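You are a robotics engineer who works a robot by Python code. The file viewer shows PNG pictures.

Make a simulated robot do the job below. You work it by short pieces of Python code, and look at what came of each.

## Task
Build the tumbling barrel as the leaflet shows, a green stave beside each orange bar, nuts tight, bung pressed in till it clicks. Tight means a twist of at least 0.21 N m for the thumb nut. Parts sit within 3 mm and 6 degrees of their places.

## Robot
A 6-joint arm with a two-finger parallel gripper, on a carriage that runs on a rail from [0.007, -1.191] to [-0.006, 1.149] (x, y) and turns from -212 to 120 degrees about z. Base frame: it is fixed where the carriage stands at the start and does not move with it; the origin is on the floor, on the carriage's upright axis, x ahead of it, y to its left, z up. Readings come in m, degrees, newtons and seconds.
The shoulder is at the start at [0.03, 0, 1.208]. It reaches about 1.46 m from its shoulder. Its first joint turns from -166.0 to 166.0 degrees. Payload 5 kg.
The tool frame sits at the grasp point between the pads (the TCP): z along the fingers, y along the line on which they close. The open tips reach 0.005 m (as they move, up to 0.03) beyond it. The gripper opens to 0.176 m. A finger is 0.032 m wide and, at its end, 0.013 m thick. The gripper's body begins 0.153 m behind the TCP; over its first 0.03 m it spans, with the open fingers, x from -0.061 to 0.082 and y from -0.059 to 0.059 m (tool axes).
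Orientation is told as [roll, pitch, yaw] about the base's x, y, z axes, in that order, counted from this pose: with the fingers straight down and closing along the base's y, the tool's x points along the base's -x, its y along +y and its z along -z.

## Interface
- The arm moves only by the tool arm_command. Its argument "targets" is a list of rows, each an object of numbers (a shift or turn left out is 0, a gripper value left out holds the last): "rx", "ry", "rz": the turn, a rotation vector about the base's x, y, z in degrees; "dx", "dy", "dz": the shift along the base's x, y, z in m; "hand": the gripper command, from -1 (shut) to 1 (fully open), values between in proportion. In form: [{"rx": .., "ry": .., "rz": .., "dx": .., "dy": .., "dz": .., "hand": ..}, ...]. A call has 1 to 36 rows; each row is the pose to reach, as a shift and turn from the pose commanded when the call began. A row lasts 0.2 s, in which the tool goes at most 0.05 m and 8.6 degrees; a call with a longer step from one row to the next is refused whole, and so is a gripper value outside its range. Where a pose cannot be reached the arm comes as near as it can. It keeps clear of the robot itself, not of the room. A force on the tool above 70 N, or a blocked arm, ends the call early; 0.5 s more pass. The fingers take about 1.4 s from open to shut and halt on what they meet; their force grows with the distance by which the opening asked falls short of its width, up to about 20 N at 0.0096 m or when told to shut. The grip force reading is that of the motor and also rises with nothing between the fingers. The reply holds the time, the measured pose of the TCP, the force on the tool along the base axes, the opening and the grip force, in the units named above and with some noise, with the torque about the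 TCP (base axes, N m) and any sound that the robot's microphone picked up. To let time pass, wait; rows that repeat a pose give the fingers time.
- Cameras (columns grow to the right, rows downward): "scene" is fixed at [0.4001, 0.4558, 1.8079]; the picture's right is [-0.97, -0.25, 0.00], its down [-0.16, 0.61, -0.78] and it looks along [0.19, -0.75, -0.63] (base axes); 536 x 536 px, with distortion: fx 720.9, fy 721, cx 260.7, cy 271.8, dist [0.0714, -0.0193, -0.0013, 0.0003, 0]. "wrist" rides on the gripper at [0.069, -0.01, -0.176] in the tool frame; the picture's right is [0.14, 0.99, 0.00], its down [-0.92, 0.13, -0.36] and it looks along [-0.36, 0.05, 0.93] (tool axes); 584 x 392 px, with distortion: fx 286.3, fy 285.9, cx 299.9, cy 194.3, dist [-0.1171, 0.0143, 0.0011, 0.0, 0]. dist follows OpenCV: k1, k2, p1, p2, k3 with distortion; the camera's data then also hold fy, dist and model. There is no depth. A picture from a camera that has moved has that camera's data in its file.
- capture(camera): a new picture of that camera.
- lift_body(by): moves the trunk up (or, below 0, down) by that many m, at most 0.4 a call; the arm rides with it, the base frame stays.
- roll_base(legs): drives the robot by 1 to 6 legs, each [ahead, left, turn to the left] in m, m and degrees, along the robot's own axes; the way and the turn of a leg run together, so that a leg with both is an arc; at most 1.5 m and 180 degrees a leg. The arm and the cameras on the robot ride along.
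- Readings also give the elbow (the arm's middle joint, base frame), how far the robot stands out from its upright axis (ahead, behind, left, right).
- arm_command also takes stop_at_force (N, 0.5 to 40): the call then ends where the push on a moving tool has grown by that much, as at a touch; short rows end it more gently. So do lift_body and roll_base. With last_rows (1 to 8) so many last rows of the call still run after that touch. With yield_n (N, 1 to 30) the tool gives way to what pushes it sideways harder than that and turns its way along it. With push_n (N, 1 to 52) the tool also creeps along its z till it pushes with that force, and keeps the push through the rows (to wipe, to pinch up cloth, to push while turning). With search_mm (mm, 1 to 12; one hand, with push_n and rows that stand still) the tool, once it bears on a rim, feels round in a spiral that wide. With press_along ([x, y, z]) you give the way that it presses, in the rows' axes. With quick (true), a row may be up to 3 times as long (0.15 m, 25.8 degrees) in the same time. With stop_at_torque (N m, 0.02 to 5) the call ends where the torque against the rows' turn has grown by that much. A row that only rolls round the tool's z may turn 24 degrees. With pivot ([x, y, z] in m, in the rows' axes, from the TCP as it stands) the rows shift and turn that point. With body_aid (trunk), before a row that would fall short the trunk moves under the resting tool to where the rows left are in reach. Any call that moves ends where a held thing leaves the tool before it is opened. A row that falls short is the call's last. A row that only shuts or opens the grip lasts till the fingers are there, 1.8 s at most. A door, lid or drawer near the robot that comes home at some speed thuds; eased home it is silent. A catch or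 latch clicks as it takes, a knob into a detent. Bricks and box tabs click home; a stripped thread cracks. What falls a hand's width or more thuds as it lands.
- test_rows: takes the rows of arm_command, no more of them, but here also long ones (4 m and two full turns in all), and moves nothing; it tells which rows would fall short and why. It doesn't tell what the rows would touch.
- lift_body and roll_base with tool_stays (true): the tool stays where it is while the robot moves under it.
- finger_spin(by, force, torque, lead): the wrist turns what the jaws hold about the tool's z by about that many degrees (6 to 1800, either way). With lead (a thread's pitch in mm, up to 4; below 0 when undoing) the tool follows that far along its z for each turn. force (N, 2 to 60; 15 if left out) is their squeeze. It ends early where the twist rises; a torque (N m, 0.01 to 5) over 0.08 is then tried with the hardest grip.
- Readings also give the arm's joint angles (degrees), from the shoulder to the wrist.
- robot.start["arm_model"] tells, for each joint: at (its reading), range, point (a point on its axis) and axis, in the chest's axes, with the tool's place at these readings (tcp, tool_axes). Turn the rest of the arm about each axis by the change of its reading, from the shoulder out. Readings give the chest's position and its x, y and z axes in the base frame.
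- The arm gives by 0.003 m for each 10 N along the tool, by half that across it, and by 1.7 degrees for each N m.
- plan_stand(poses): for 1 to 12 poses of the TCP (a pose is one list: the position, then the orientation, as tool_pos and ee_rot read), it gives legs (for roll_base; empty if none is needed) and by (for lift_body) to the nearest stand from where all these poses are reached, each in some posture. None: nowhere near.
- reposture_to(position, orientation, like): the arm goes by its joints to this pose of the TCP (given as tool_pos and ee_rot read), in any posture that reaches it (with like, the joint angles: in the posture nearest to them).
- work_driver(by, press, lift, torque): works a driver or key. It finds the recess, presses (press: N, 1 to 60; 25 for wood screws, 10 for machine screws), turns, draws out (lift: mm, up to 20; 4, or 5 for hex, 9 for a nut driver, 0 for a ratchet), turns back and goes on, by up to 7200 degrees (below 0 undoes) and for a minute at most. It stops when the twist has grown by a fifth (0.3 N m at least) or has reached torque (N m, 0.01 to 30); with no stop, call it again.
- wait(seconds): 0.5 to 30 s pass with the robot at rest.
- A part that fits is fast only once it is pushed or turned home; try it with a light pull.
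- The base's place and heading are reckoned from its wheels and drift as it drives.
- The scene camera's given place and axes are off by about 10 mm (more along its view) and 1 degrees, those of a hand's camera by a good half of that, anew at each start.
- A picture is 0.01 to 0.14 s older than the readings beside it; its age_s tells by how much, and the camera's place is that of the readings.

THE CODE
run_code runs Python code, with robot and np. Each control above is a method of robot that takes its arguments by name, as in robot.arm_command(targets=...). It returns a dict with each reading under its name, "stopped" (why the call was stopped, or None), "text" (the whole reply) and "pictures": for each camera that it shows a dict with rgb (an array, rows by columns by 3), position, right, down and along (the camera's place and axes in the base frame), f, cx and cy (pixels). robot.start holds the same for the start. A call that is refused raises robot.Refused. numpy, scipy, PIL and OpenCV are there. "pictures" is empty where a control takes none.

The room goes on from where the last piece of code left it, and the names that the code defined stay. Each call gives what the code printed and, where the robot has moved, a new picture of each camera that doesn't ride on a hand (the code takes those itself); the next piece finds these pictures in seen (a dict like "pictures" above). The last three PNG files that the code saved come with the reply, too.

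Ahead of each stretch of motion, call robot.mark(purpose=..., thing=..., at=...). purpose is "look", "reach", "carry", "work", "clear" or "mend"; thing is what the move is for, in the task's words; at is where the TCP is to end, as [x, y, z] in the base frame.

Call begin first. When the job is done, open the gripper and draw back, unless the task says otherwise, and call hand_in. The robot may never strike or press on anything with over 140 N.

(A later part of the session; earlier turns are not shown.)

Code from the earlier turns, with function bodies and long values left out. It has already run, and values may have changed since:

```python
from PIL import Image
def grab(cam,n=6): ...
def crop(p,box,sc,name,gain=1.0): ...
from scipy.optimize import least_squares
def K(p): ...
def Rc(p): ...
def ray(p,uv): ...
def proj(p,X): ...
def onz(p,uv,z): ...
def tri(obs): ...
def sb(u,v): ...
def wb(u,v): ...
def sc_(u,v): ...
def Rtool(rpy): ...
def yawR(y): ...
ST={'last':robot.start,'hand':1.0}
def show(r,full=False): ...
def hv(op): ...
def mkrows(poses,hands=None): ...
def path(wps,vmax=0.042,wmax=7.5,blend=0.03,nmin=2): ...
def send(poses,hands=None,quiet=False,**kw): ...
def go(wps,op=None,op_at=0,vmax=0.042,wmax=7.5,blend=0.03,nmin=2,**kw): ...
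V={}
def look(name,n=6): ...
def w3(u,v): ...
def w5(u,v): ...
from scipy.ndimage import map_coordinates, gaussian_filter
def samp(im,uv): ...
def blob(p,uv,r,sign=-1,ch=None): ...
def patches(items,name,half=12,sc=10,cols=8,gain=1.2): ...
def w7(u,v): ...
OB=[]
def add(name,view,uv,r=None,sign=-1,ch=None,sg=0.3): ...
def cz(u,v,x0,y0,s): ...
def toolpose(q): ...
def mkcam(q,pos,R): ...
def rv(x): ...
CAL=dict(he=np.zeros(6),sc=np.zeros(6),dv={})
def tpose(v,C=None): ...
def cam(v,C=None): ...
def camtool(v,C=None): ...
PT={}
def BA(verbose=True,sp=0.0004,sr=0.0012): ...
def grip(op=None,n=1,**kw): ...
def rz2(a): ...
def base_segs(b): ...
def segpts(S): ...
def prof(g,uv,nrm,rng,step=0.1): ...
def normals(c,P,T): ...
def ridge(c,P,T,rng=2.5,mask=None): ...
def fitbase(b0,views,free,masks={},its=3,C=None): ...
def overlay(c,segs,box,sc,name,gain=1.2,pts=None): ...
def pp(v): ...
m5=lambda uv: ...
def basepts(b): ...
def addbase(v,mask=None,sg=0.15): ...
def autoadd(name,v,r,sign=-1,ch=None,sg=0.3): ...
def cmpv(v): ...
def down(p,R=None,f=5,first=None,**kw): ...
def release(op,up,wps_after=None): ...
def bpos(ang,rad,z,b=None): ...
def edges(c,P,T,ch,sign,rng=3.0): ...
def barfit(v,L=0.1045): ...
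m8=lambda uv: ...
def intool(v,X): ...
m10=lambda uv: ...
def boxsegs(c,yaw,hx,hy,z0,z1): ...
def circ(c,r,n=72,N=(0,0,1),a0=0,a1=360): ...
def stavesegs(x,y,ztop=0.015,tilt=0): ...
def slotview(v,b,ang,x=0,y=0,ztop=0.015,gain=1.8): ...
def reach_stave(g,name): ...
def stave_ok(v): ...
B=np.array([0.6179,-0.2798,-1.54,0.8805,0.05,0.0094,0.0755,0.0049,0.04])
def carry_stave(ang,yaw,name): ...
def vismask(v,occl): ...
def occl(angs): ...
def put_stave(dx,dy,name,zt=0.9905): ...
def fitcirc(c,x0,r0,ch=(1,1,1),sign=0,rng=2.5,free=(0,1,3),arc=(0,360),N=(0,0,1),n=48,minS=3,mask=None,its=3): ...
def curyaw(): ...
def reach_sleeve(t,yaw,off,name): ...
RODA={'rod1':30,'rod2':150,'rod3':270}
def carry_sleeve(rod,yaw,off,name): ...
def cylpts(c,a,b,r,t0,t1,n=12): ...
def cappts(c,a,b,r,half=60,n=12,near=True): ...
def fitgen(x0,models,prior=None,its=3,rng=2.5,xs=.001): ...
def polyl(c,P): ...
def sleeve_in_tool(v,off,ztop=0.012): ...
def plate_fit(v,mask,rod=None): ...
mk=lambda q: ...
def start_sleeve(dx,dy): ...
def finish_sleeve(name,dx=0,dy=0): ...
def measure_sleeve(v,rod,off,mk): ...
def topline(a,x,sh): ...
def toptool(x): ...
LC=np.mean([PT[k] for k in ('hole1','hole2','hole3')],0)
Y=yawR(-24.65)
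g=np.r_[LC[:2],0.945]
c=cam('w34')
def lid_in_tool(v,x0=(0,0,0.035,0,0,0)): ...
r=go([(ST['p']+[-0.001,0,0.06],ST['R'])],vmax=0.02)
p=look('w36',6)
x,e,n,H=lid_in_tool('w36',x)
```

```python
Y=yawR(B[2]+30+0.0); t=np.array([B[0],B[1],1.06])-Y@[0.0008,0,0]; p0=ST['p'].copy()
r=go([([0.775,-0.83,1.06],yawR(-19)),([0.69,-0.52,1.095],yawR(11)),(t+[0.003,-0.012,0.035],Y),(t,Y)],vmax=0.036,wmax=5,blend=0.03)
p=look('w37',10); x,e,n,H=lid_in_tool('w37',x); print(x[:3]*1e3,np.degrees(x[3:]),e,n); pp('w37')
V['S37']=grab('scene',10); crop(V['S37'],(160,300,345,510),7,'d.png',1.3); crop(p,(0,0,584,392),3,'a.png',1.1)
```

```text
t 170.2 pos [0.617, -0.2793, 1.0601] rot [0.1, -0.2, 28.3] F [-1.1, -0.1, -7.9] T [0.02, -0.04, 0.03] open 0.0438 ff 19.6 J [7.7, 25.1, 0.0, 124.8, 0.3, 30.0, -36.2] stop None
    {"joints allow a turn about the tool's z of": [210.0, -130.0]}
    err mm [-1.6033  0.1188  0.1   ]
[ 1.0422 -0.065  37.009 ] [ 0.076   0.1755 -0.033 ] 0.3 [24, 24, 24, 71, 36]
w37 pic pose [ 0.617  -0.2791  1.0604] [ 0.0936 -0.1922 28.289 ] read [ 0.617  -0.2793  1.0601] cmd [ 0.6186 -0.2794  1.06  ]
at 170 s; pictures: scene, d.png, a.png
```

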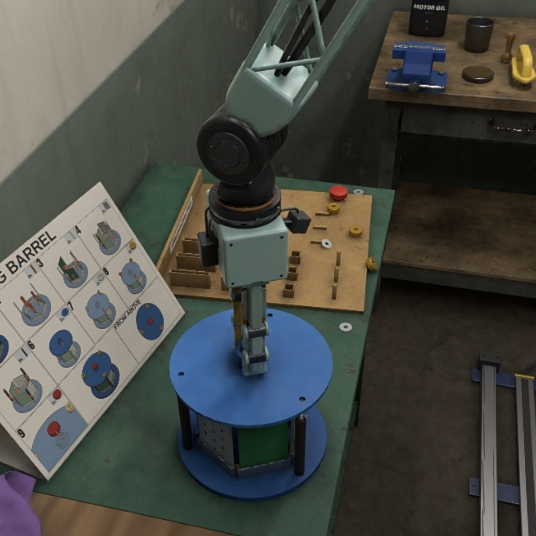

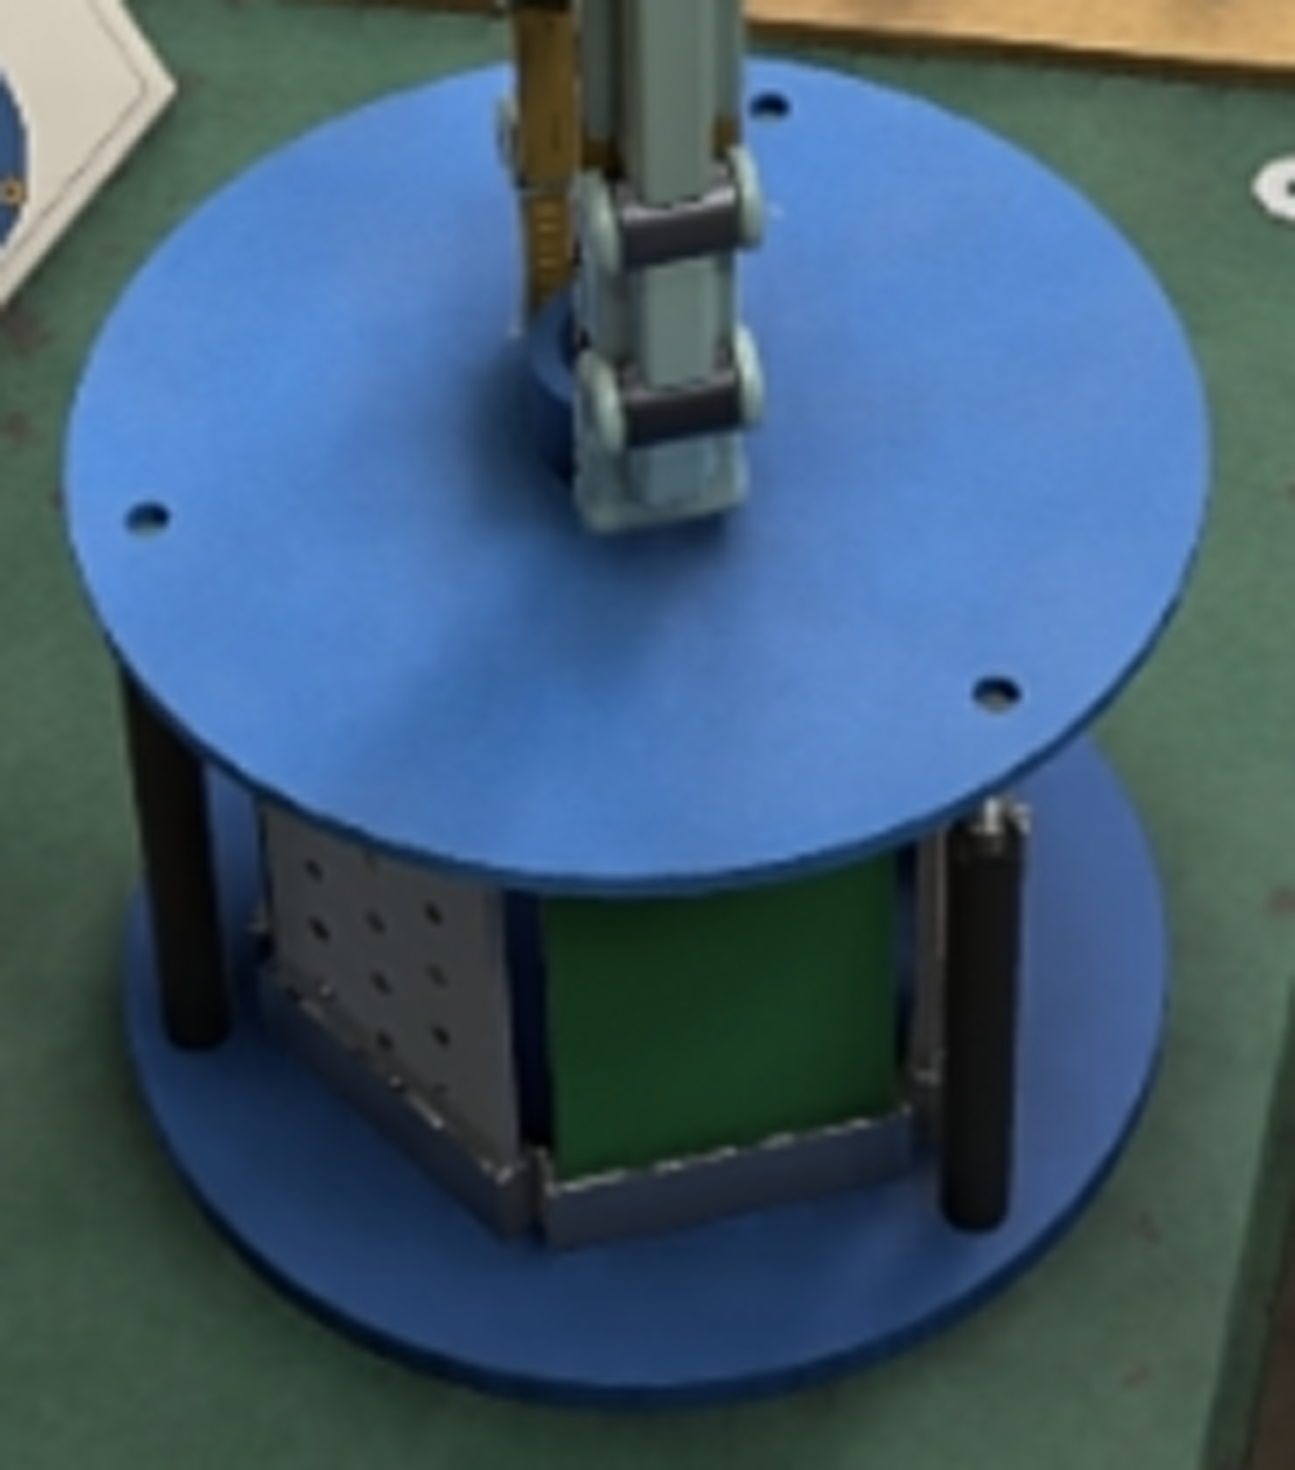

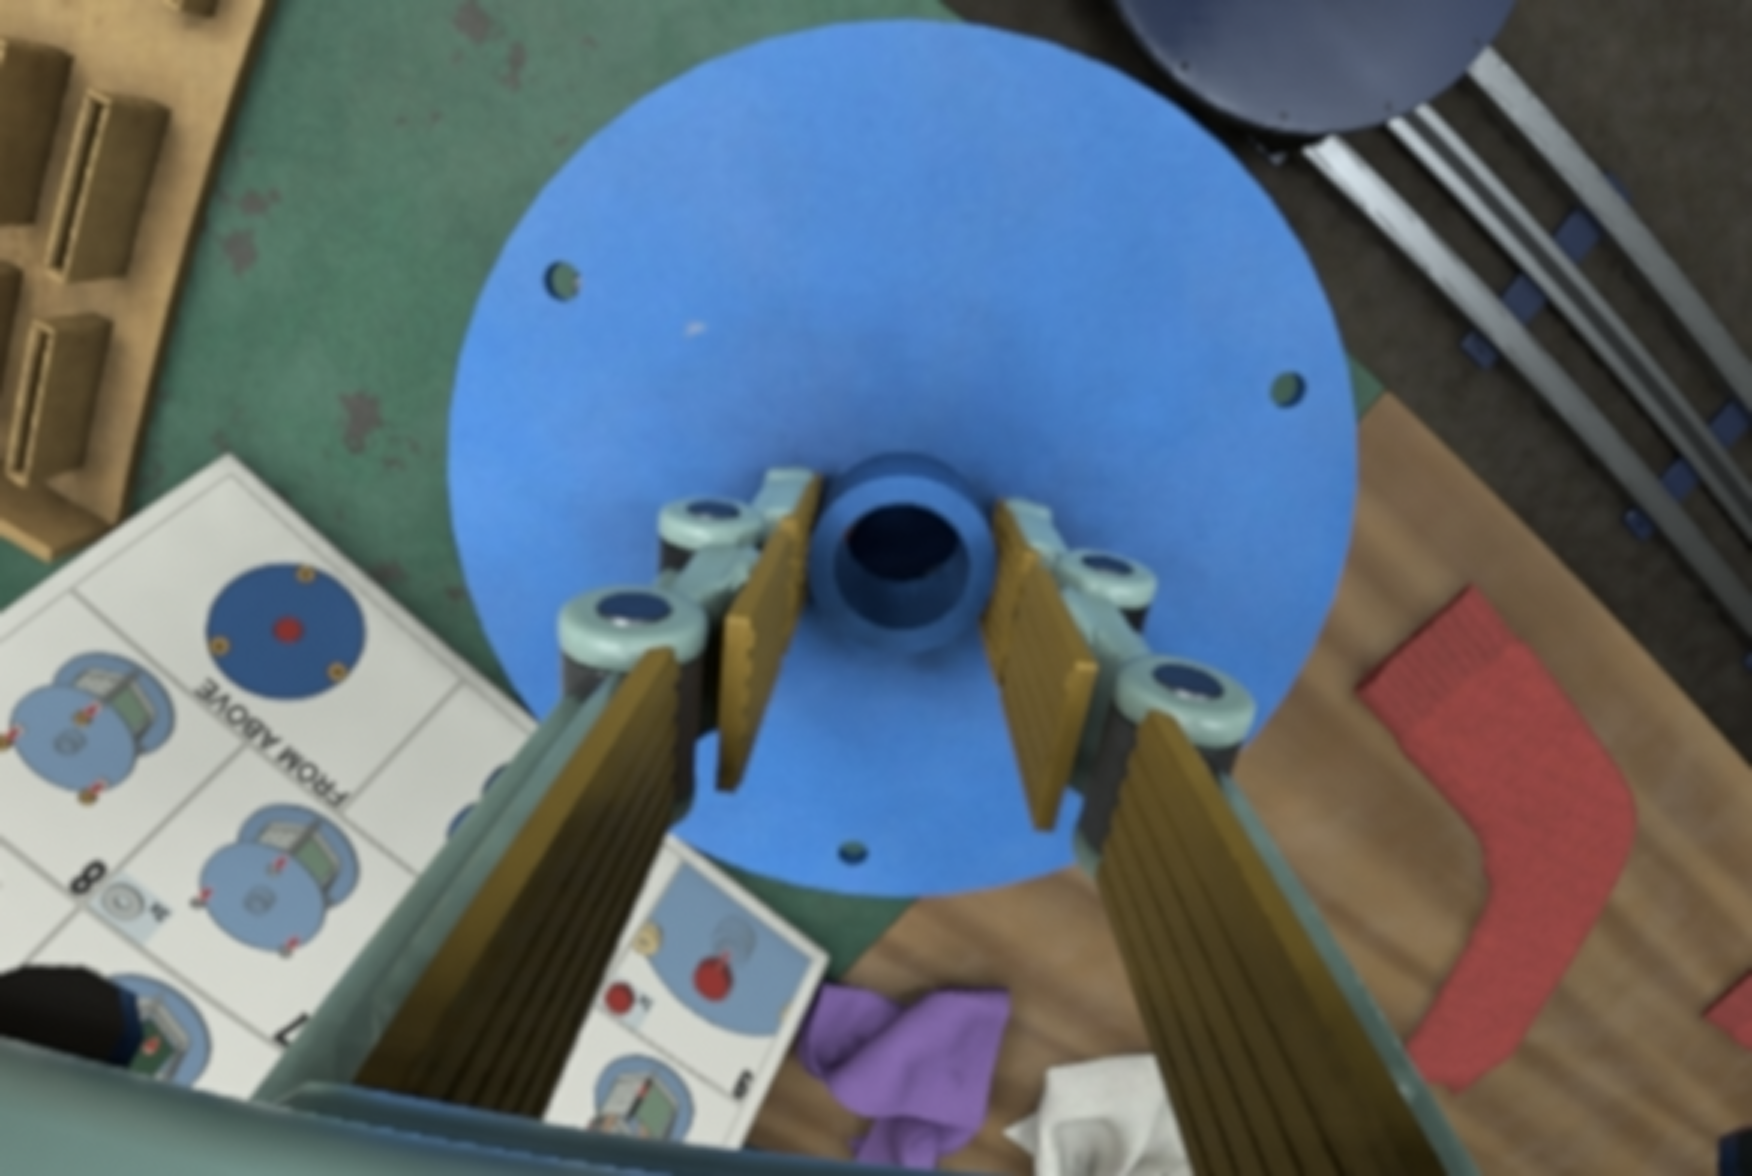

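```python
def hp(c):
    q=c['f32']
    g=np.log(q+10); return g-np.stack([gaussian_filter(g[...,k],6) for k in range(3)],-1)
HP={}
def gethp(v):
    if v not in HP: HP[v]=hp(V[v])
    return HP[v]
def match(vr,v,X,half=0.014,N=(0,0,1),rng=4):
    """patch round X (on its plane) in view vr, found in view v"""
    cr,c=cam(vr),cam(v); X=np.array(X); u0=proj(c,X)[0]; H_,W_=V[v]['f32'].shape[:2]
    px=np.linalg.norm(proj(c,X+half*np.array(c['right']))[0]-u0); h=int(max(6,round(px)))
    if not(h+rng<u0[0]<W_-h-rng-1 and h+rng<u0[1]<H_-h-rng-1): return None
    t=np.arange(-h,h+1.); U,W2=np.meshgrid(u0[0]+t,u0[1]+t); d=ray(c,np.c_[U.ravel(),W2.ravel()]); o=np.array(c['position']); N=np.array(N,float)
    Q=o+d*(((X-o)@N)/(d@N))[:,None]; ur=proj(cr,Q); Hr,Wr=V[vr]['f32'].shape[:2]
    if ur.min()<1 or ur[:,0].max()>Wr-2 or ur[:,1].max()>Hr-2: return None
    lin=lambda im,uv:np.stack([map_coordinates(im[...,k],[uv[:,1],uv[:,0]],order=1) for k in range(3)],-1)
    w=np.exp(-((U-u0[0])**2+(W2-u0[1])**2)/(2*(0.6*h)**2)).ravel()[:,None]
    def nrm(a): a=(a-(a*w).sum(0)/w.sum())*np.sqrt(w); return a/np.linalg.norm(a)
    T=nrm(lin(gethp(vr),ur)); base=np.c_[U.ravel(),W2.ravel()]; im=gethp(v)
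    sc=lambda s:(nrm(lin(im,base+s))*T).sum()
    g=[(sc(np.array([i,j])),i,j) for i in range(-rng,rng+1) for j in range(-rng,rng+1)]; _,i,j=max(g); s=np.array([i,j],float)
    for st in (0.5,0.25,0.12,0.06):
        s=max(((sc(s+st*np.array([i,j])),tuple(s+st*np.array([i,j]))) for i in (-1,0,1) for j in (-1,0,1)))[1]; s=np.array(s)
    return u0+s,sc(s)
c=cam('w37'); FE={}
for k,(u,v_) in dict(chipA=(362,415),chipB=(243,235),chipC=(490,40),tcorner=(1384,393),sockc=(1362,690),sockd=(1468,588),chipD=(400,455)).items(): FE[k]=onz(c,[w3(u,v_)],0.847)[0]
refs=['w1','w2','w5','w8','w10','w11','w12','w13','w14','w16','w18','w20','w22','w26','w27','w25','w33','S0']
for k,X in FE.items():
    add(k,'w37',proj(c,X)[0],sg=0.25); got=[]
    for v in refs:
        m=match('w37',v,X,half=0.018)
        if m and m[1]>0.8: add(k,v,m[0],sg=0.3); got.append((v,round(float(m[1]),2)))
    print(k,X,got)
add('dot','w37',w3(288,630),8,1,(1,0,-1)); add('dot','w33',wb(1049,317),8,1,(1,0,-1)); add('rod3','w33',wb(794,133),sg=.7)
```

```text
chipA [ 0.7673 -0.4874  0.847 ] [('w5', 1.0), ('w10', 0.99), ('w11', 0.98), ('w13', 0.99), ('w14', 0.99), ('w18', 0.99), ('w20', 0.98), ('w26', 0.98), ('w27', 0.9), ('w33', 1.0), ('S0', 0.96)]
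chipB [ 0.7251 -0.5744  0.847 ] [('w1', 0.83), ('w5', 0.97), ('w10', 0.96), ('w18', 0.98), ('w20', 0.94), ('w33', 0.91), ('S0', 0.89)]
chipC [ 0.5899 -0.5126  0.847 ] []
tcorner [ 0.4726 -0.1063  0.847 ] [('w10', 0.82), ('w14', 0.82)]
sockc [0.5865 0.0033 0.847 ] [('w1', 0.98), ('w5', 0.97), ('w8', 0.97), ('w10', 0.97), ('w12', 0.97), ('w14', 0.98), ('w18', 0.97), ('w22', 0.91), ('w26', 0.96)]
sockd [0.5116 0.0058 0.847 ] [('w1', 0.97), ('w5', 0.97), ('w10', 0.98), ('w14', 0.97), ('w18', 0.97), ('w22', 0.97), ('w26', 0.94)]
chipD [ 0.7738 -0.4627  0.847 ] []
at 170 s; pictures: none, as the robot has not moved
```

```python
OB[:]=[(n,v,uv,(0.35 if n[:2]=='bp' and v in('w18','w20','w22','w31') else s)) for n,v,uv,s in OB if n!='tcorner']
c26=cam('w26')
for v in ('w27','w25','w23'):
    for n,r_ in (('wash1',5),('nutB',6),('nutA',6),('hole3',5),('hole1',5),('tube3',8),('tube2',8),('wash2',6)):
        if (v,n) in (('w27','wash1'),('w27','nutA'),('w27','nutB'),('w27','hole1'),('w27','hole3'),('w25','hole3'),('w25','tube3'),('w25','wash2'),('w23','tube3'),('w23','tube2')): autoadd(n,v,r_)
add('wash3','w27',w3(139,378),5)
import time; t0=time.time(); P=BA(sp=0.0012,sr=0.0015,verbose=False); print(time.time()-t0)
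print(CAL['he'][:3]*1e3,np.degrees(CAL['he'][3:]),'w37',CAL['dv']['w37'][:3]*1e3,np.degrees(CAL['dv']['w37'][3:]),'w33',CAL['dv']['w33'][:3]*1e3,np.degrees(CAL['dv']['w33'][3:]))
print({k:PT[k] for k in ('chipA','chipB','sockc','sockd','rod1','rod2','rod3','wash1','wash2','wash3','nutA','nutB')})
print([(n,(proj(cam(v),PT[n])[0]-uv).round(2)) for n,v,uv,s in OB if v=='w37' and n in PT])
x,e,n,H=lid_in_tool('w37',x); tp,tR=tpose('w37'); Hw=[tp+tR@h for h in H]; print('tool',tp)
for h in Hw:
    k=min(RODA,key=lambda k:np.linalg.norm(PT[k][:2]-h[:2])); print(k,'rod-hole mm',(PT[k]-h)*1e3)
cs=cam('S37')
for h in Hw:
    k=min(RODA,key=lambda k:np.linalg.norm(PT[k][:2]-h[:2])); y=fitcirc(cs,h,0.0041,(0,.5,1),free=(0,1),rng=2.5,n=24); print('scene',k,(PT[k]-y[0][:3])*1e3,y[1:])
Lc=tp+tR@x[:3]; Nn=tR@rv(x[3:])@[0,0,-1.]; print('lid normal',Nn)
y=fitgen([0,0,0.1205],[(cs,lambda y:circ(Lc+[y[0],y[1],0],y[2],120,Nn),(0,0.3,1),0,8)]); print('scene rim',y,'rods centre - lid',(np.mean([PT[k] for k in RODA],0)-Lc-np.r_[y[0][:2],0])*1e3)
```

```text
36.8611741065979
[1.2796 0.6075 0.1434] [ 0.1604 -0.1864 -0.2791] w37 [ 0.2479 -0.3295 -0.7197] [-0.0503 -0.0019  0.0014] w33 [ 0.0277 -0.5629 -0.6414] [-0.0042  0.0299 -0.038 ]
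{'chipA': array([ 0.7665, -0.4872,  0.8478]), 'chipB': array([ 0.7239, -0.5731,  0.8498]), 'sockc': array([ 0.5864, -0.0023,  0.8518]), 'sockd': array([0.5121, 0.0014, 0.8503]), 'rod1': array([ 0.709 , -0.2301,  1.0056]), 'rod2': array([ 0.5292, -0.225 ,  1.0055]), 'rod3': array([ 0.6151, -0.3833,  1.0055]), 'wash1': array([ 0.513 , -0.5733,  0.849 ]), 'wash2': array([ 0.5937, -0.81  ,  0.8636]), 'wash3': array([ 0.5606, -1.0535,  0.8525]), 'nutA': array([ 0.5395, -0.8664,  0.8715]), 'nutB': array([ 0.603 , -0.9472,  0.8717])}
[('chipA', array([ 0.15, -0.01])), ('chipB', array([-0.15, -0.1 ])), ('sockc', array([-0.12,  0.1 ])), ('sockd', array([-0.01, -0.11])), ('dot', array([0.12, 0.14]))]
tool [ 0.6173 -0.2794  1.0597]
rod2 rod-hole mm [  1.3881   0.1197 -17.1882]
rod1 rod-hole mm [  0.8178   0.2922 -17.0114]
rod3 rod-hole mm [  1.6346   0.6983 -17.3554]
scene rod2 [  1.7747   0.4922 -17.1882] (0.25, 24)
scene rod1 [  0.8957   1.3647 -17.0114] (0.11, 24)
scene rod3 [  1.7896   1.3573 -17.3554] (0.11, 24)
lid normal [0.0008 0.001  1.    ]
scene rim (array([-0.0004, -0.0005,  0.12  ]), 0.1, [112]) rods centre - lid [  1.6479   0.9018 -17.185 ]
at 170 s; pictures: none, as the robot has not moved
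```

```python
p0=ST['p'].copy(); d=np.array([0.0014,0.0006,0]); R=rz2(0.12)@ST['R']
ps=[(p0+d+[0,0,-z],R) for z in (0.002,0.005,0.008,0.011,0.014,0.017,0.021,0.025)]
r=send(ps,stop_at_force=4)
if r['stopped']: ST['p'][:2]=(p0+d)[:2]; ST['R']=R
p=look('w38',8); crop(p,(120,0,480,330),4,'a.png',1.1); V['S38']=grab('scene',8); crop(V['S38'],(160,300,345,510),5,'d.png',1.3)
```

```text
t 171.9 pos [0.6195, -0.2806, 1.0474] rot [0.2, -0.2, 28.3] F [-0.5, 0.2, -8.8] T [0.03, 0.03, -0.02] open 0.0438 ff 19.1 J [7.8, 26.2, 0.0, 125.1, 0.4, 28.7, -36.3] stop stopped in row 6: the force on the tool changed by as much as was asked; the commanded pose now lies on the row's line, as far along as the tool got
    {"joints allow a turn about the tool's z of": [210.0, -130.0], 'stopped in row 6': "the force on the tool changed by as much as was asked; the commanded pose now lies on the row's line, as far along as the tool got"}
    err mm [0. 0. 0.]
at 172 s; pictures: scene, a.png, d.png
```

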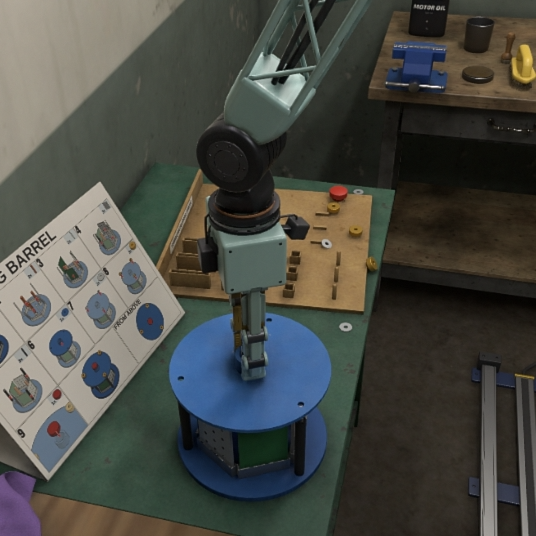

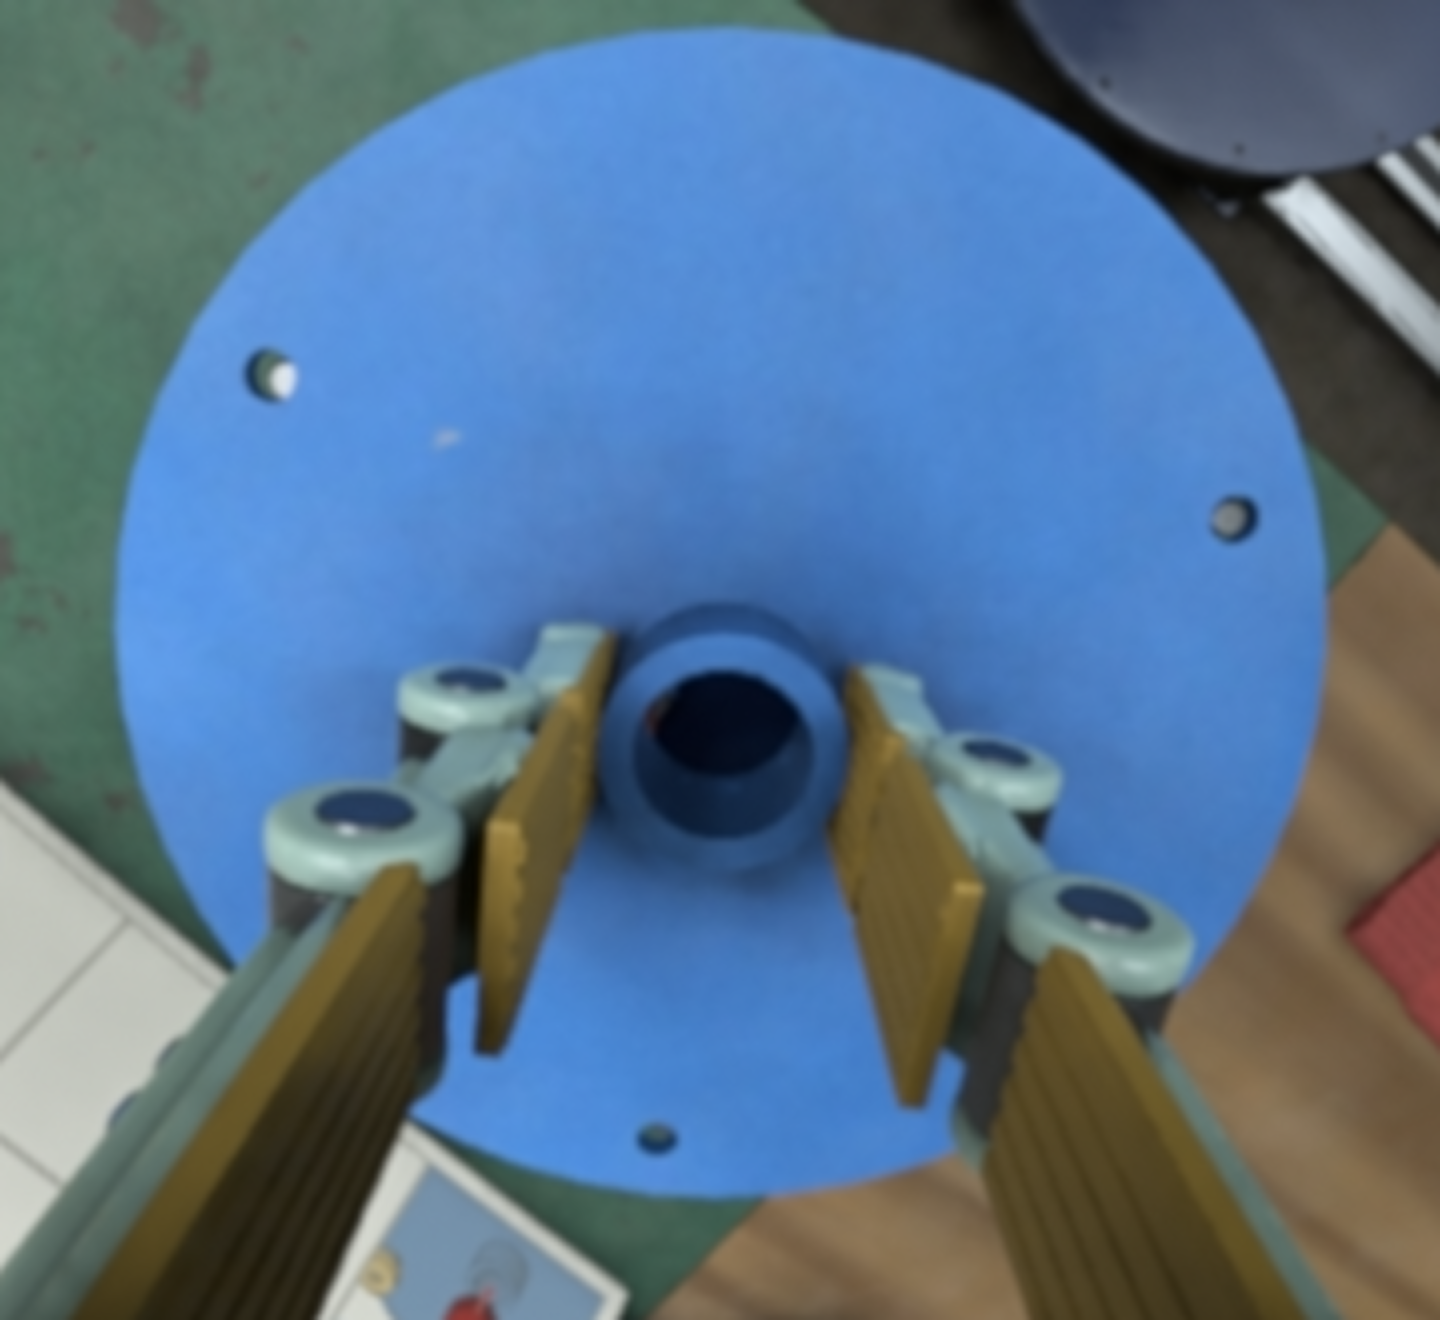

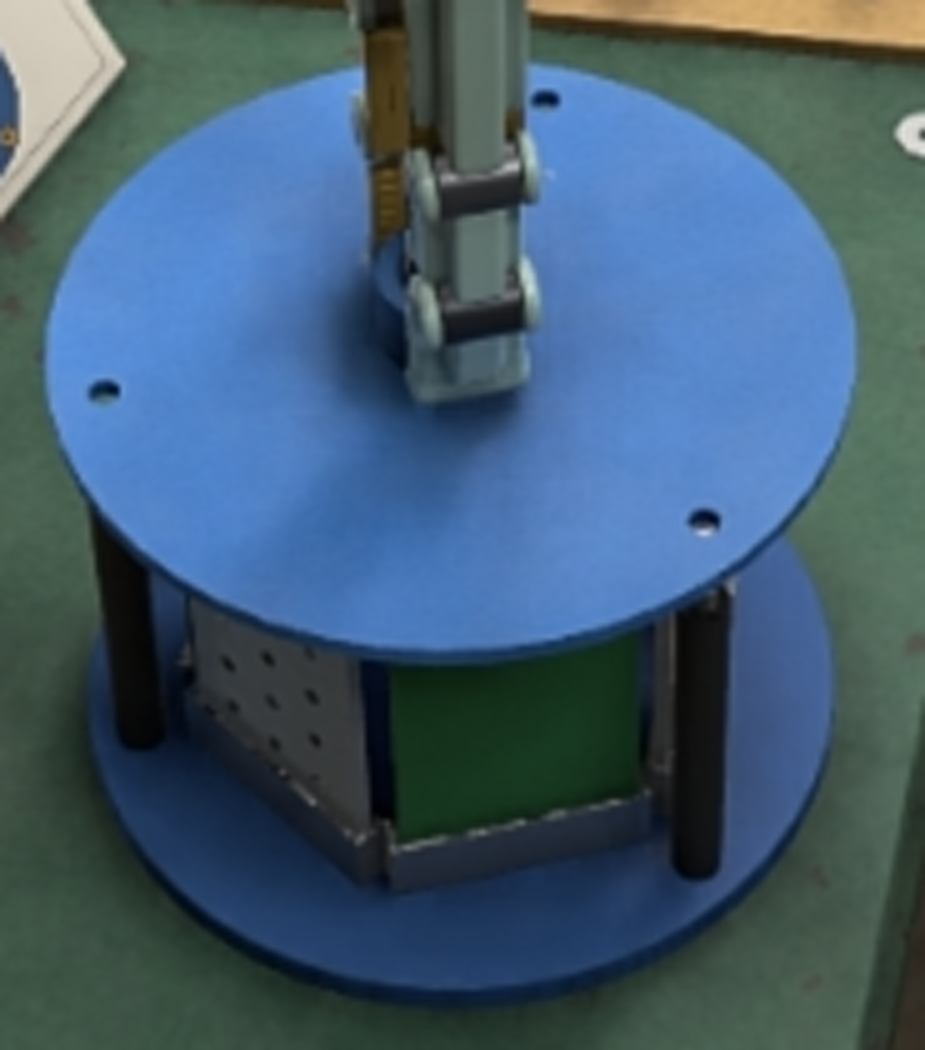

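```python
def reloc(v,feats,ref,extra=[],half=0.018,sp=0.003,sr=0.0012):
    obs=list(extra)
    for k in feats:
        uvr=[o[2] for o in OB if o[0]==k and o[1]==ref]
        m=match(ref,v,PT[k],half=half)
        if m and m[1]>0.85: obs.append((PT[k],m[0]))
    def f(d):
        CAL['dv'][v]=d; c=cam(v); return np.r_[np.concatenate([(proj(c,X)[0]-uv)/0.25 for X,uv in obs]),d[:3]/sp,d[3:]/sr]
    s=least_squares(f,np.zeros(6),x_scale=.001,loss='soft_l1',f_scale=2); f(s.x); print('reloc',v,len(obs),s.x[:3]*1e3,np.degrees(s.x[3:]),'res',(s.fun[:-6]*0.25).round(2)); return s.x
def lidcheck(v):
    global x
    reloc(v,['chipA','chipB','sockc','sockd'],'w37')
    x,e,n,H=lid_in_tool(v,x); tp,tR=tpose(v); Hw=[tp+tR@h for h in H]; print('tool',tp,'lid',x[:3]*1e3,np.degrees(x[3:]))
    cs=cam('S'+v[1:])
    for h in Hw:
        k=min(RODA,key=lambda k:np.linalg.norm(PT[k][:2]-h[:2])); print(k,'rod-hole mm',(PT[k]-h)*1e3)
    Lc=tp+tR@x[:3]; Nn=tR@rv(x[3:])@[0,0,-1.]
    y=fitgen([0,0,0.1205],[(cs,lambda y:circ(Lc+[y[0],y[1],0],y[2],120,Nn),(0,0.3,1),0,8)]); print('scene: rods centre - lid',(np.mean([PT[k] for k in RODA],0)-Lc-np.r_[y[0][:2],0])*1e3)
    c=cam(v); ims=[]
    for h in Hw:
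        k=min(RODA,key=lambda k:np.linalg.norm(PT[k][:2]-h[:2])); u=proj(c,h)[0].astype(int)
        overlay(c,[circ(PT[k],0.003,24,a1=376)[0],circ(h,0.0041,24,a1=376)[0]],(u[0]-12,u[1]-12,u[0]+12,u[1]+12),20,'a.png',1.2); ims.append(np.array(Image.open('a.png')))
    Image.fromarray(np.hstack(ims)).save('a.png')
lidcheck('w38'); pp('w38')
```

```text
reloc w38 4 [0.2929 0.8297 0.4627] [0.0026 0.0034 0.0014] res [ 0.   -0.01 -0.01  0.02 -0.05 -0.06  0.06  0.05]
tool [ 0.6189 -0.2803  1.0484] lid [ 1.0579 -0.134  37.1716] [ 0.4208 -0.2097  0.0166]
rod2 rod-hole mm [-0.408   0.8715 -4.7568]
rod1 rod-hole mm [-0.9601  1.397  -6.3812]
rod3 rod-hole mm [ 0.1565  1.617  -5.9682]
scene: rods centre - lid [-0.1379  1.9946 -5.7021]
w38 pic pose [ 0.6186 -0.2811  1.0479] [ 0.0558 -0.1933 28.2314] read [ 0.6195 -0.2806  1.0474] cmd [ 0.62   -0.2788  1.0474]
at 172 s; pictures: a.png
```

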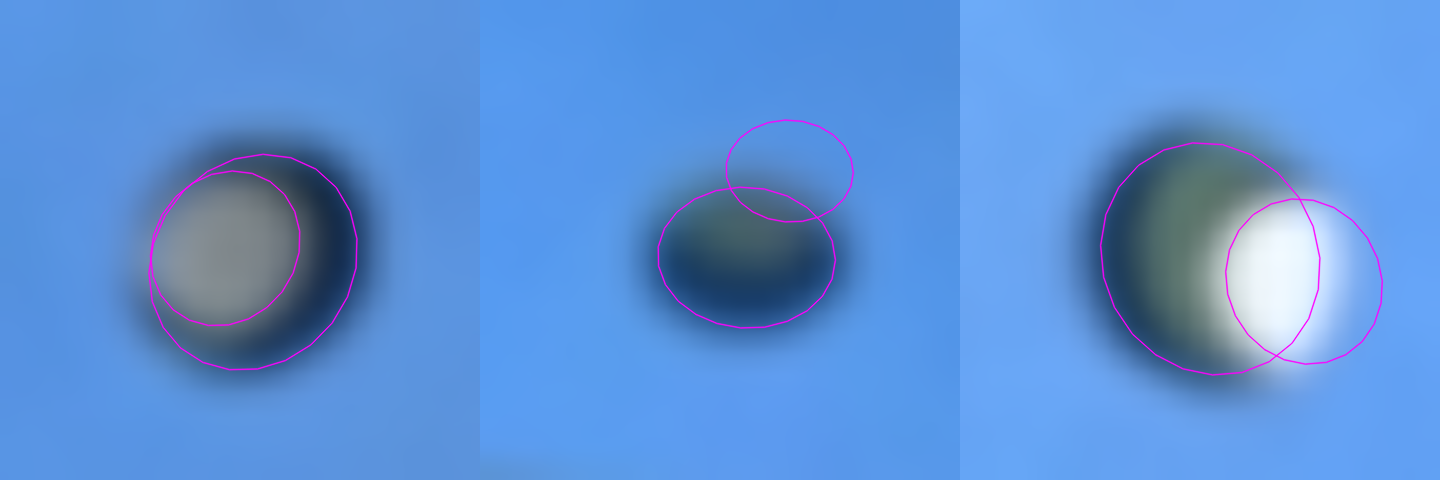

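```python
p0=ST['p'].copy(); d=np.array([-0.0003,0.0014,0]); R=rz2(0.2)@ST['R']
ps=[(p0+d*a+[0,0,z],R) for a,z in ((0.5,0.0015),(1,0.002),(1,0.001),(1,-0.001),(1,-0.003),(1,-0.006),(1,-0.009),(1,-0.013))]
r=send(ps,stop_at_force=5)
if r['stopped']: ST['p'][:2]=(p0+d)[:2]; ST['R']=R
p=look('w39',8); V['S39']=grab('scene',8); lidcheck('w39')
```

```text
t 174.0 pos [0.6188, -0.2784, 1.0349] rot [0.1, -0.2, 28.8] F [0.1, -0.8, -7.2] T [0.0, -0.03, 0.0] open 0.0438 ff 19.9 J [7.6, 27.2, 0.0, 125.6, 0.4, 27.2, -36.6] stop None
    {"joints allow a turn about the tool's z of": [210.0, -130.0]}
    err mm [-0.9033 -0.9812  0.5   ]
reloc w39 4 [ 0.7649  1.1217 -0.4866] [ 0.0258  0.0093 -0.0271] res [-0.1  -0.08  0.11  0.05 -0.15 -0.01  0.15  0.06]
tool [ 0.6183 -0.2778  1.0352] lid [ 0.869  -0.0818 36.9027] [ 0.429  -1.2615  0.5603]
rod2 rod-hole mm [ 0.034  -1.8517  9.0316]
rod1 rod-hole mm [-0.4636 -1.0151  4.7304]
rod3 rod-hole mm [ 0.8655 -0.9623  7.9515]
scene: rods centre - lid [ 0.5933 -0.3352  7.2378]
at 174 s; pictures: scene, a.png
```

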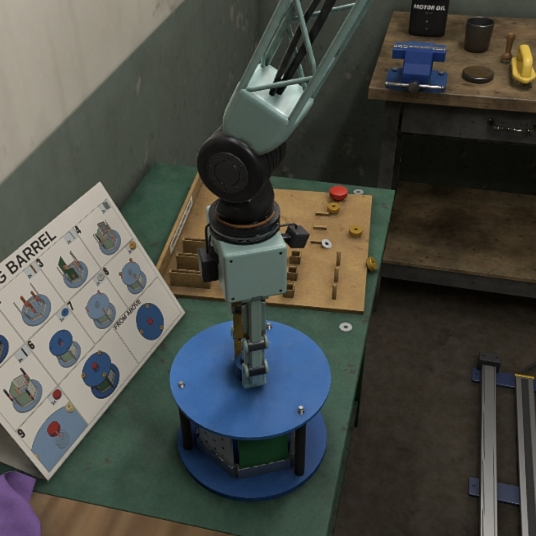

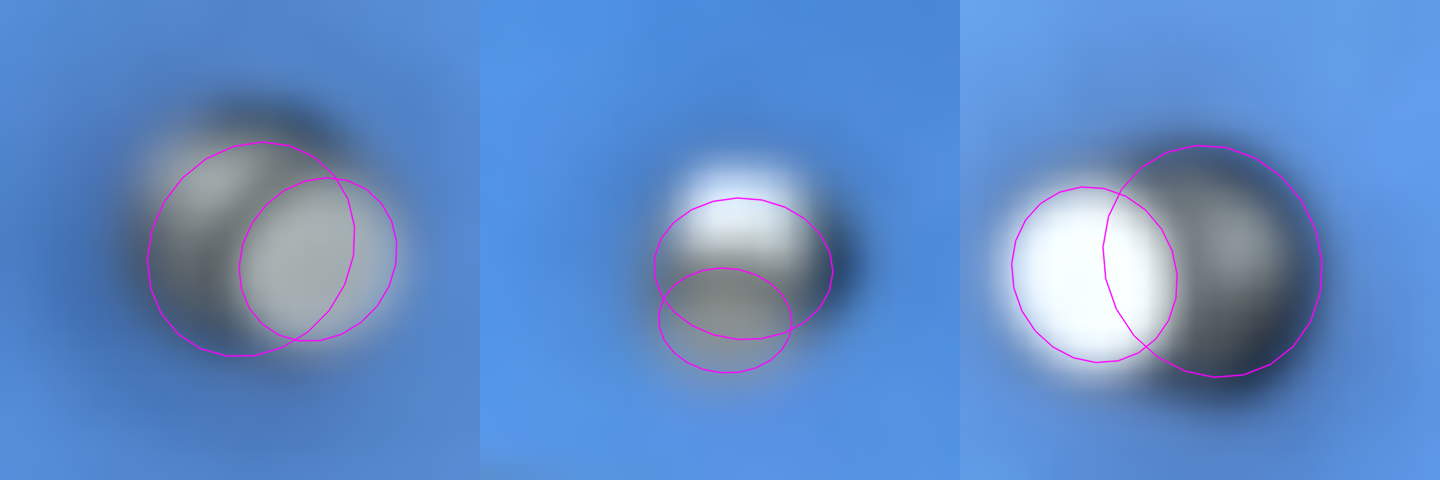

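```python
t=ST['p']+[0.0003,-0.0005,0]; t[2]=1.017
r=down(t,f=11); print(r['text'])
p=look('w40',8); V['S40']=grab('scene',8); crop(V['S40'],(160,300,345,510),7,'d.png',1.4)
```

```text
t 175.6 pos [0.6199, -0.2772, 1.0213] rot [0.1, -0.2, 28.8] F [0.2, 0.5, -5.4] T [0.08, 0.05, -0.03] open 0.0438 ff 19.3 J [7.6, 28.3, 0.0, 125.9, 0.5, 25.7, -36.7] stop stopped in row 4: the force on the tool changed by as much as was asked; the commanded pose now lies on the row's line, as far along as the tool got
    {"joints allow a turn about the tool's z of": [210.0, -130.0], 'stopped in row 4': "the force on the tool changed by as much as was asked; the commanded pose now lies on the row's line, as far along as the tool got"}
    err mm [0. 0. 0.]
t: 175.6
tool_pos: [0.6199, -0.2772, 1.0213]
ee_rot: [0.1, -0.2, 28.8]
force: [0.2, 0.5, -5.4]
wrist_torque: [0.08, 0.05, -0.03]
opening: 0.0438
finger_force: 19.3
joint angles: [7.6, 28.3, 0.0, 125.9, 0.5, 25.7, -36.7]
elbow: [0.3753, -0.2483, 1.758]
joints allow a turn about the tool's z of: [210.0, -130.0]
trunk travel left (down, up): [-0.175, 0.175]
robot x, y, heading: [0.0009, -0.2022, 0.0]
stands out: [0.681, 0.247, 1.583, 1.218]
chest position: [0.0008, -0.2019, 1.2087]
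chest axes: [[1.0, 0.0021, -0.0001], [-0.0021, 1.0, 0.0], [0.0001, 0.0, 1.0]]
stopped in row 4: the force on the tool changed by as much as was asked; the commanded pose now lies on the row's line, as far along as the tool got
at 176 s; pictures: scene, d.png
```

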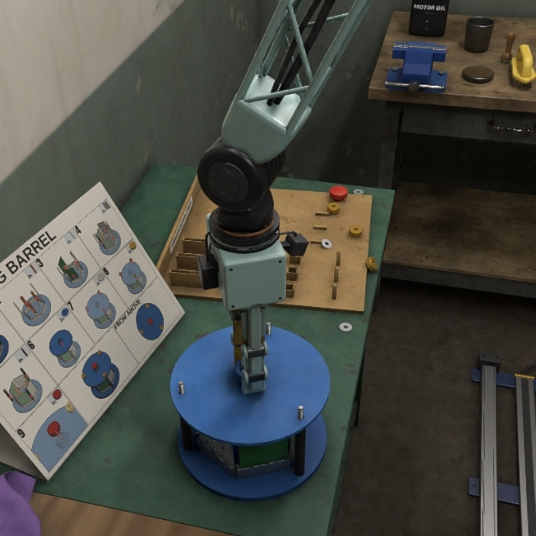

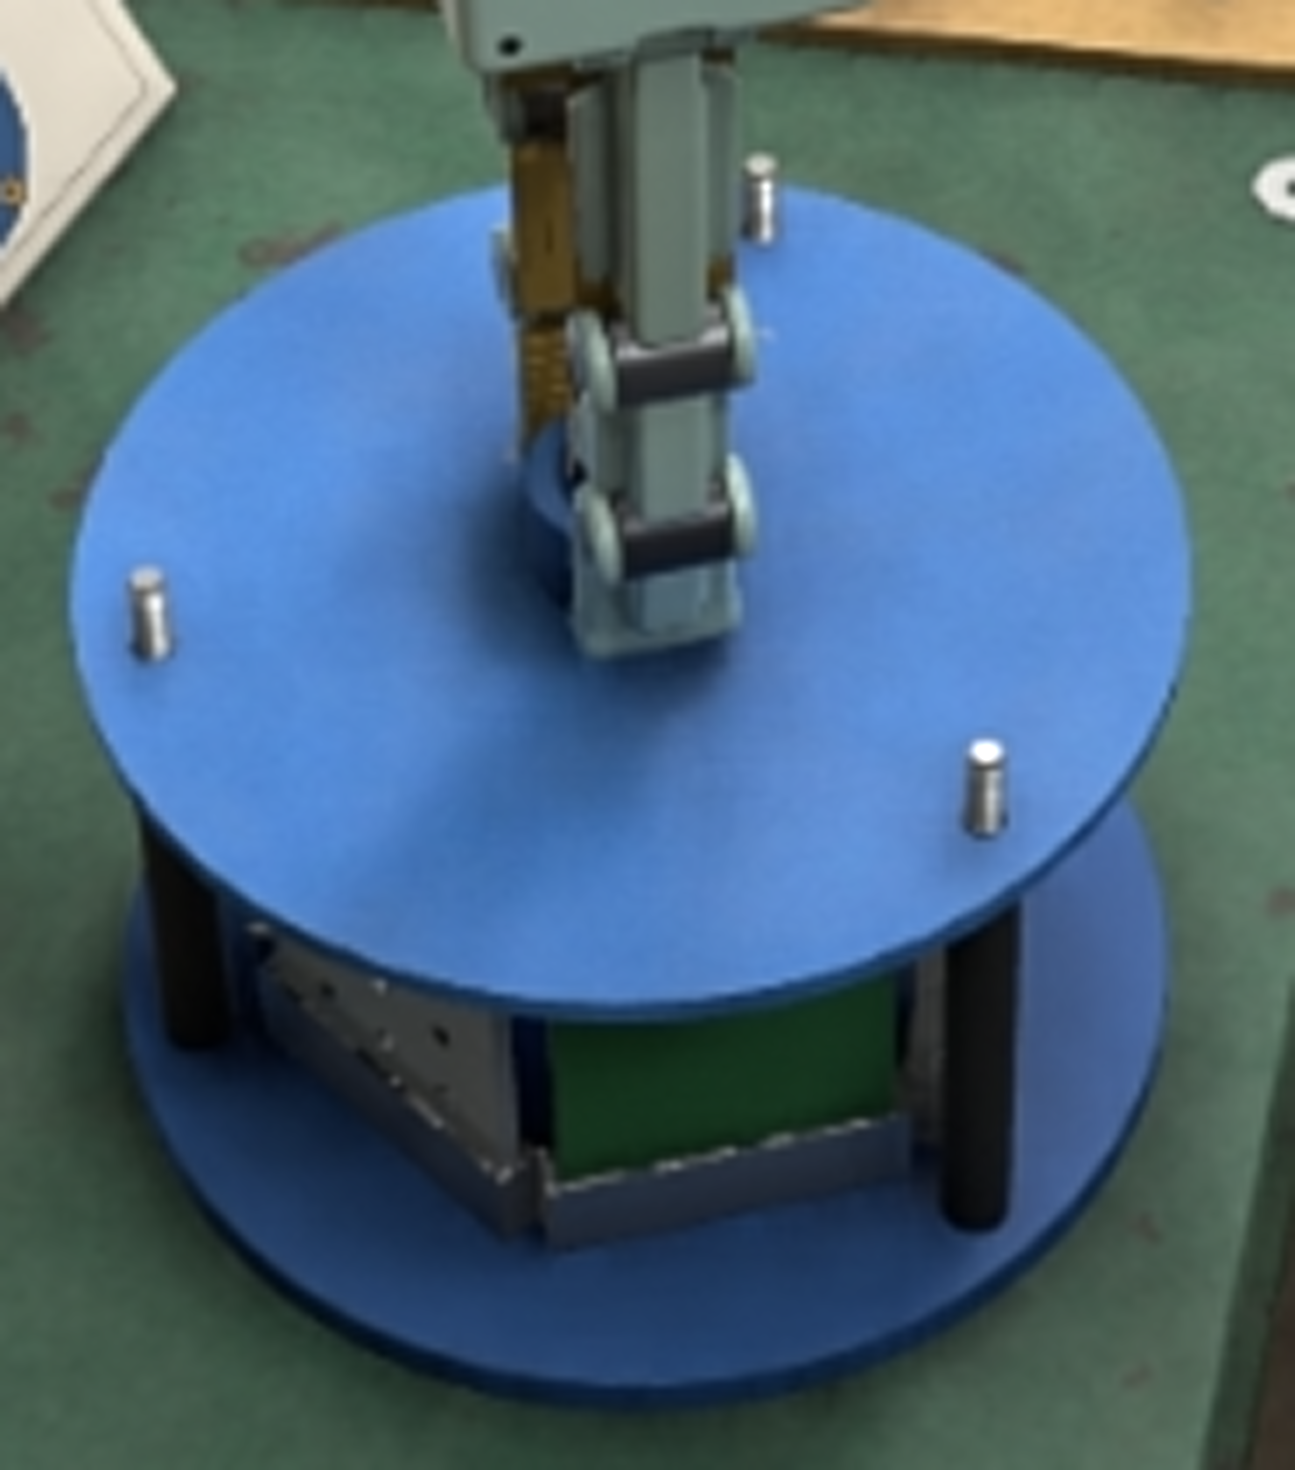

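```python
p0=ST['p'].copy()
robot.mark(purpose='clear',thing='lid',at=[p0[0],p0[1],1.08]); release(0.058,0)
Y=yawR(28.5); g=np.r_[PT['wash1'][:2],0.892]
robot.mark(purpose='reach',thing='first washer',at=[g[0],g[1],0.88])
r=go([(np.r_[p0[:2],1.085],ST['R']),([0.565,-0.44,1.075],Y),(g+[0,0.01,0.08],Y),(g+[0,0,0.04],Y),(g,Y)],blend=0.025,op=0.036,op_at=0.35)
p=look('w41',8); crop(p,(220,100,400,240),7,'a.png',1.1)
def washer_tool(v,z,N=(0,0,1),x0=(0,0),free=[0,1,2],ro=0.0122,ri=0.004):
    ct=camtool(v); 
    def full(y): x=np.r_[x0,z]; x[free]=y; return x
    y,e,n=fitgen(np.r_[x0,z][free],[(ct,lambda y:circ(full(y),ro,48,N),(1,1,1),0,12),(ct,lambda y:circ(full(y),ri,24,N),(1,1,1),0,12)],rng=4,its=4)
    return full(y),e,n
print(washer_tool('w41',0.043),washer_tool('w41',0.043,free=[0,1])); pp('w41')
V['S41']=grab('scene',8); cs=cam('S41')
y=fitgen([B[0],B[1],0.985,0.12,0,0],[(cs,lambda y:circ(y[:3],y[3],120,(y[4],y[5],1)),(0,0.3,1),0,8)],prior=lambda y:np.r_[(y[0]-B[0])/0.0007,(y[1]-B[1])/0.0007,(y[3]-0.12)/0.0001]); print('lid',y)
```

```text
t 180.6 pos [0.5127, -0.5735, 0.8919] rot [-0.1, -0.1, 28.5] F [1.5, -0.4, -0.4] T [0.0, 0.02, -0.02] open 0.0351 ff 0.1 J [37.8, 40.5, 0.0, 126.1, 0.0, 13.3, -66.1] stop None
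    {"joints allow a turn about the tool's z of": [240.0, -100.0]}
    err mm [-0.3193 -0.2266 -0.1   ]
(array([-0.0003,  0.0007,  0.0424]), 0.1, [48, 24]) (array([-0.0005,  0.0008,  0.043 ]), 0.1, [48, 24])
w41 pic pose [ 0.5115 -0.5739  0.8931] [-0.0945 -0.0351 28.3466] read [ 0.5127 -0.5735  0.8919] cmd [ 0.513  -0.5733  0.892 ]
lid (array([ 0.6181, -0.2797,  0.985 ,  0.12  , -0.0011, -0.0007]), 0.1, [120])
at 181 s; pictures: scene, a.png
```

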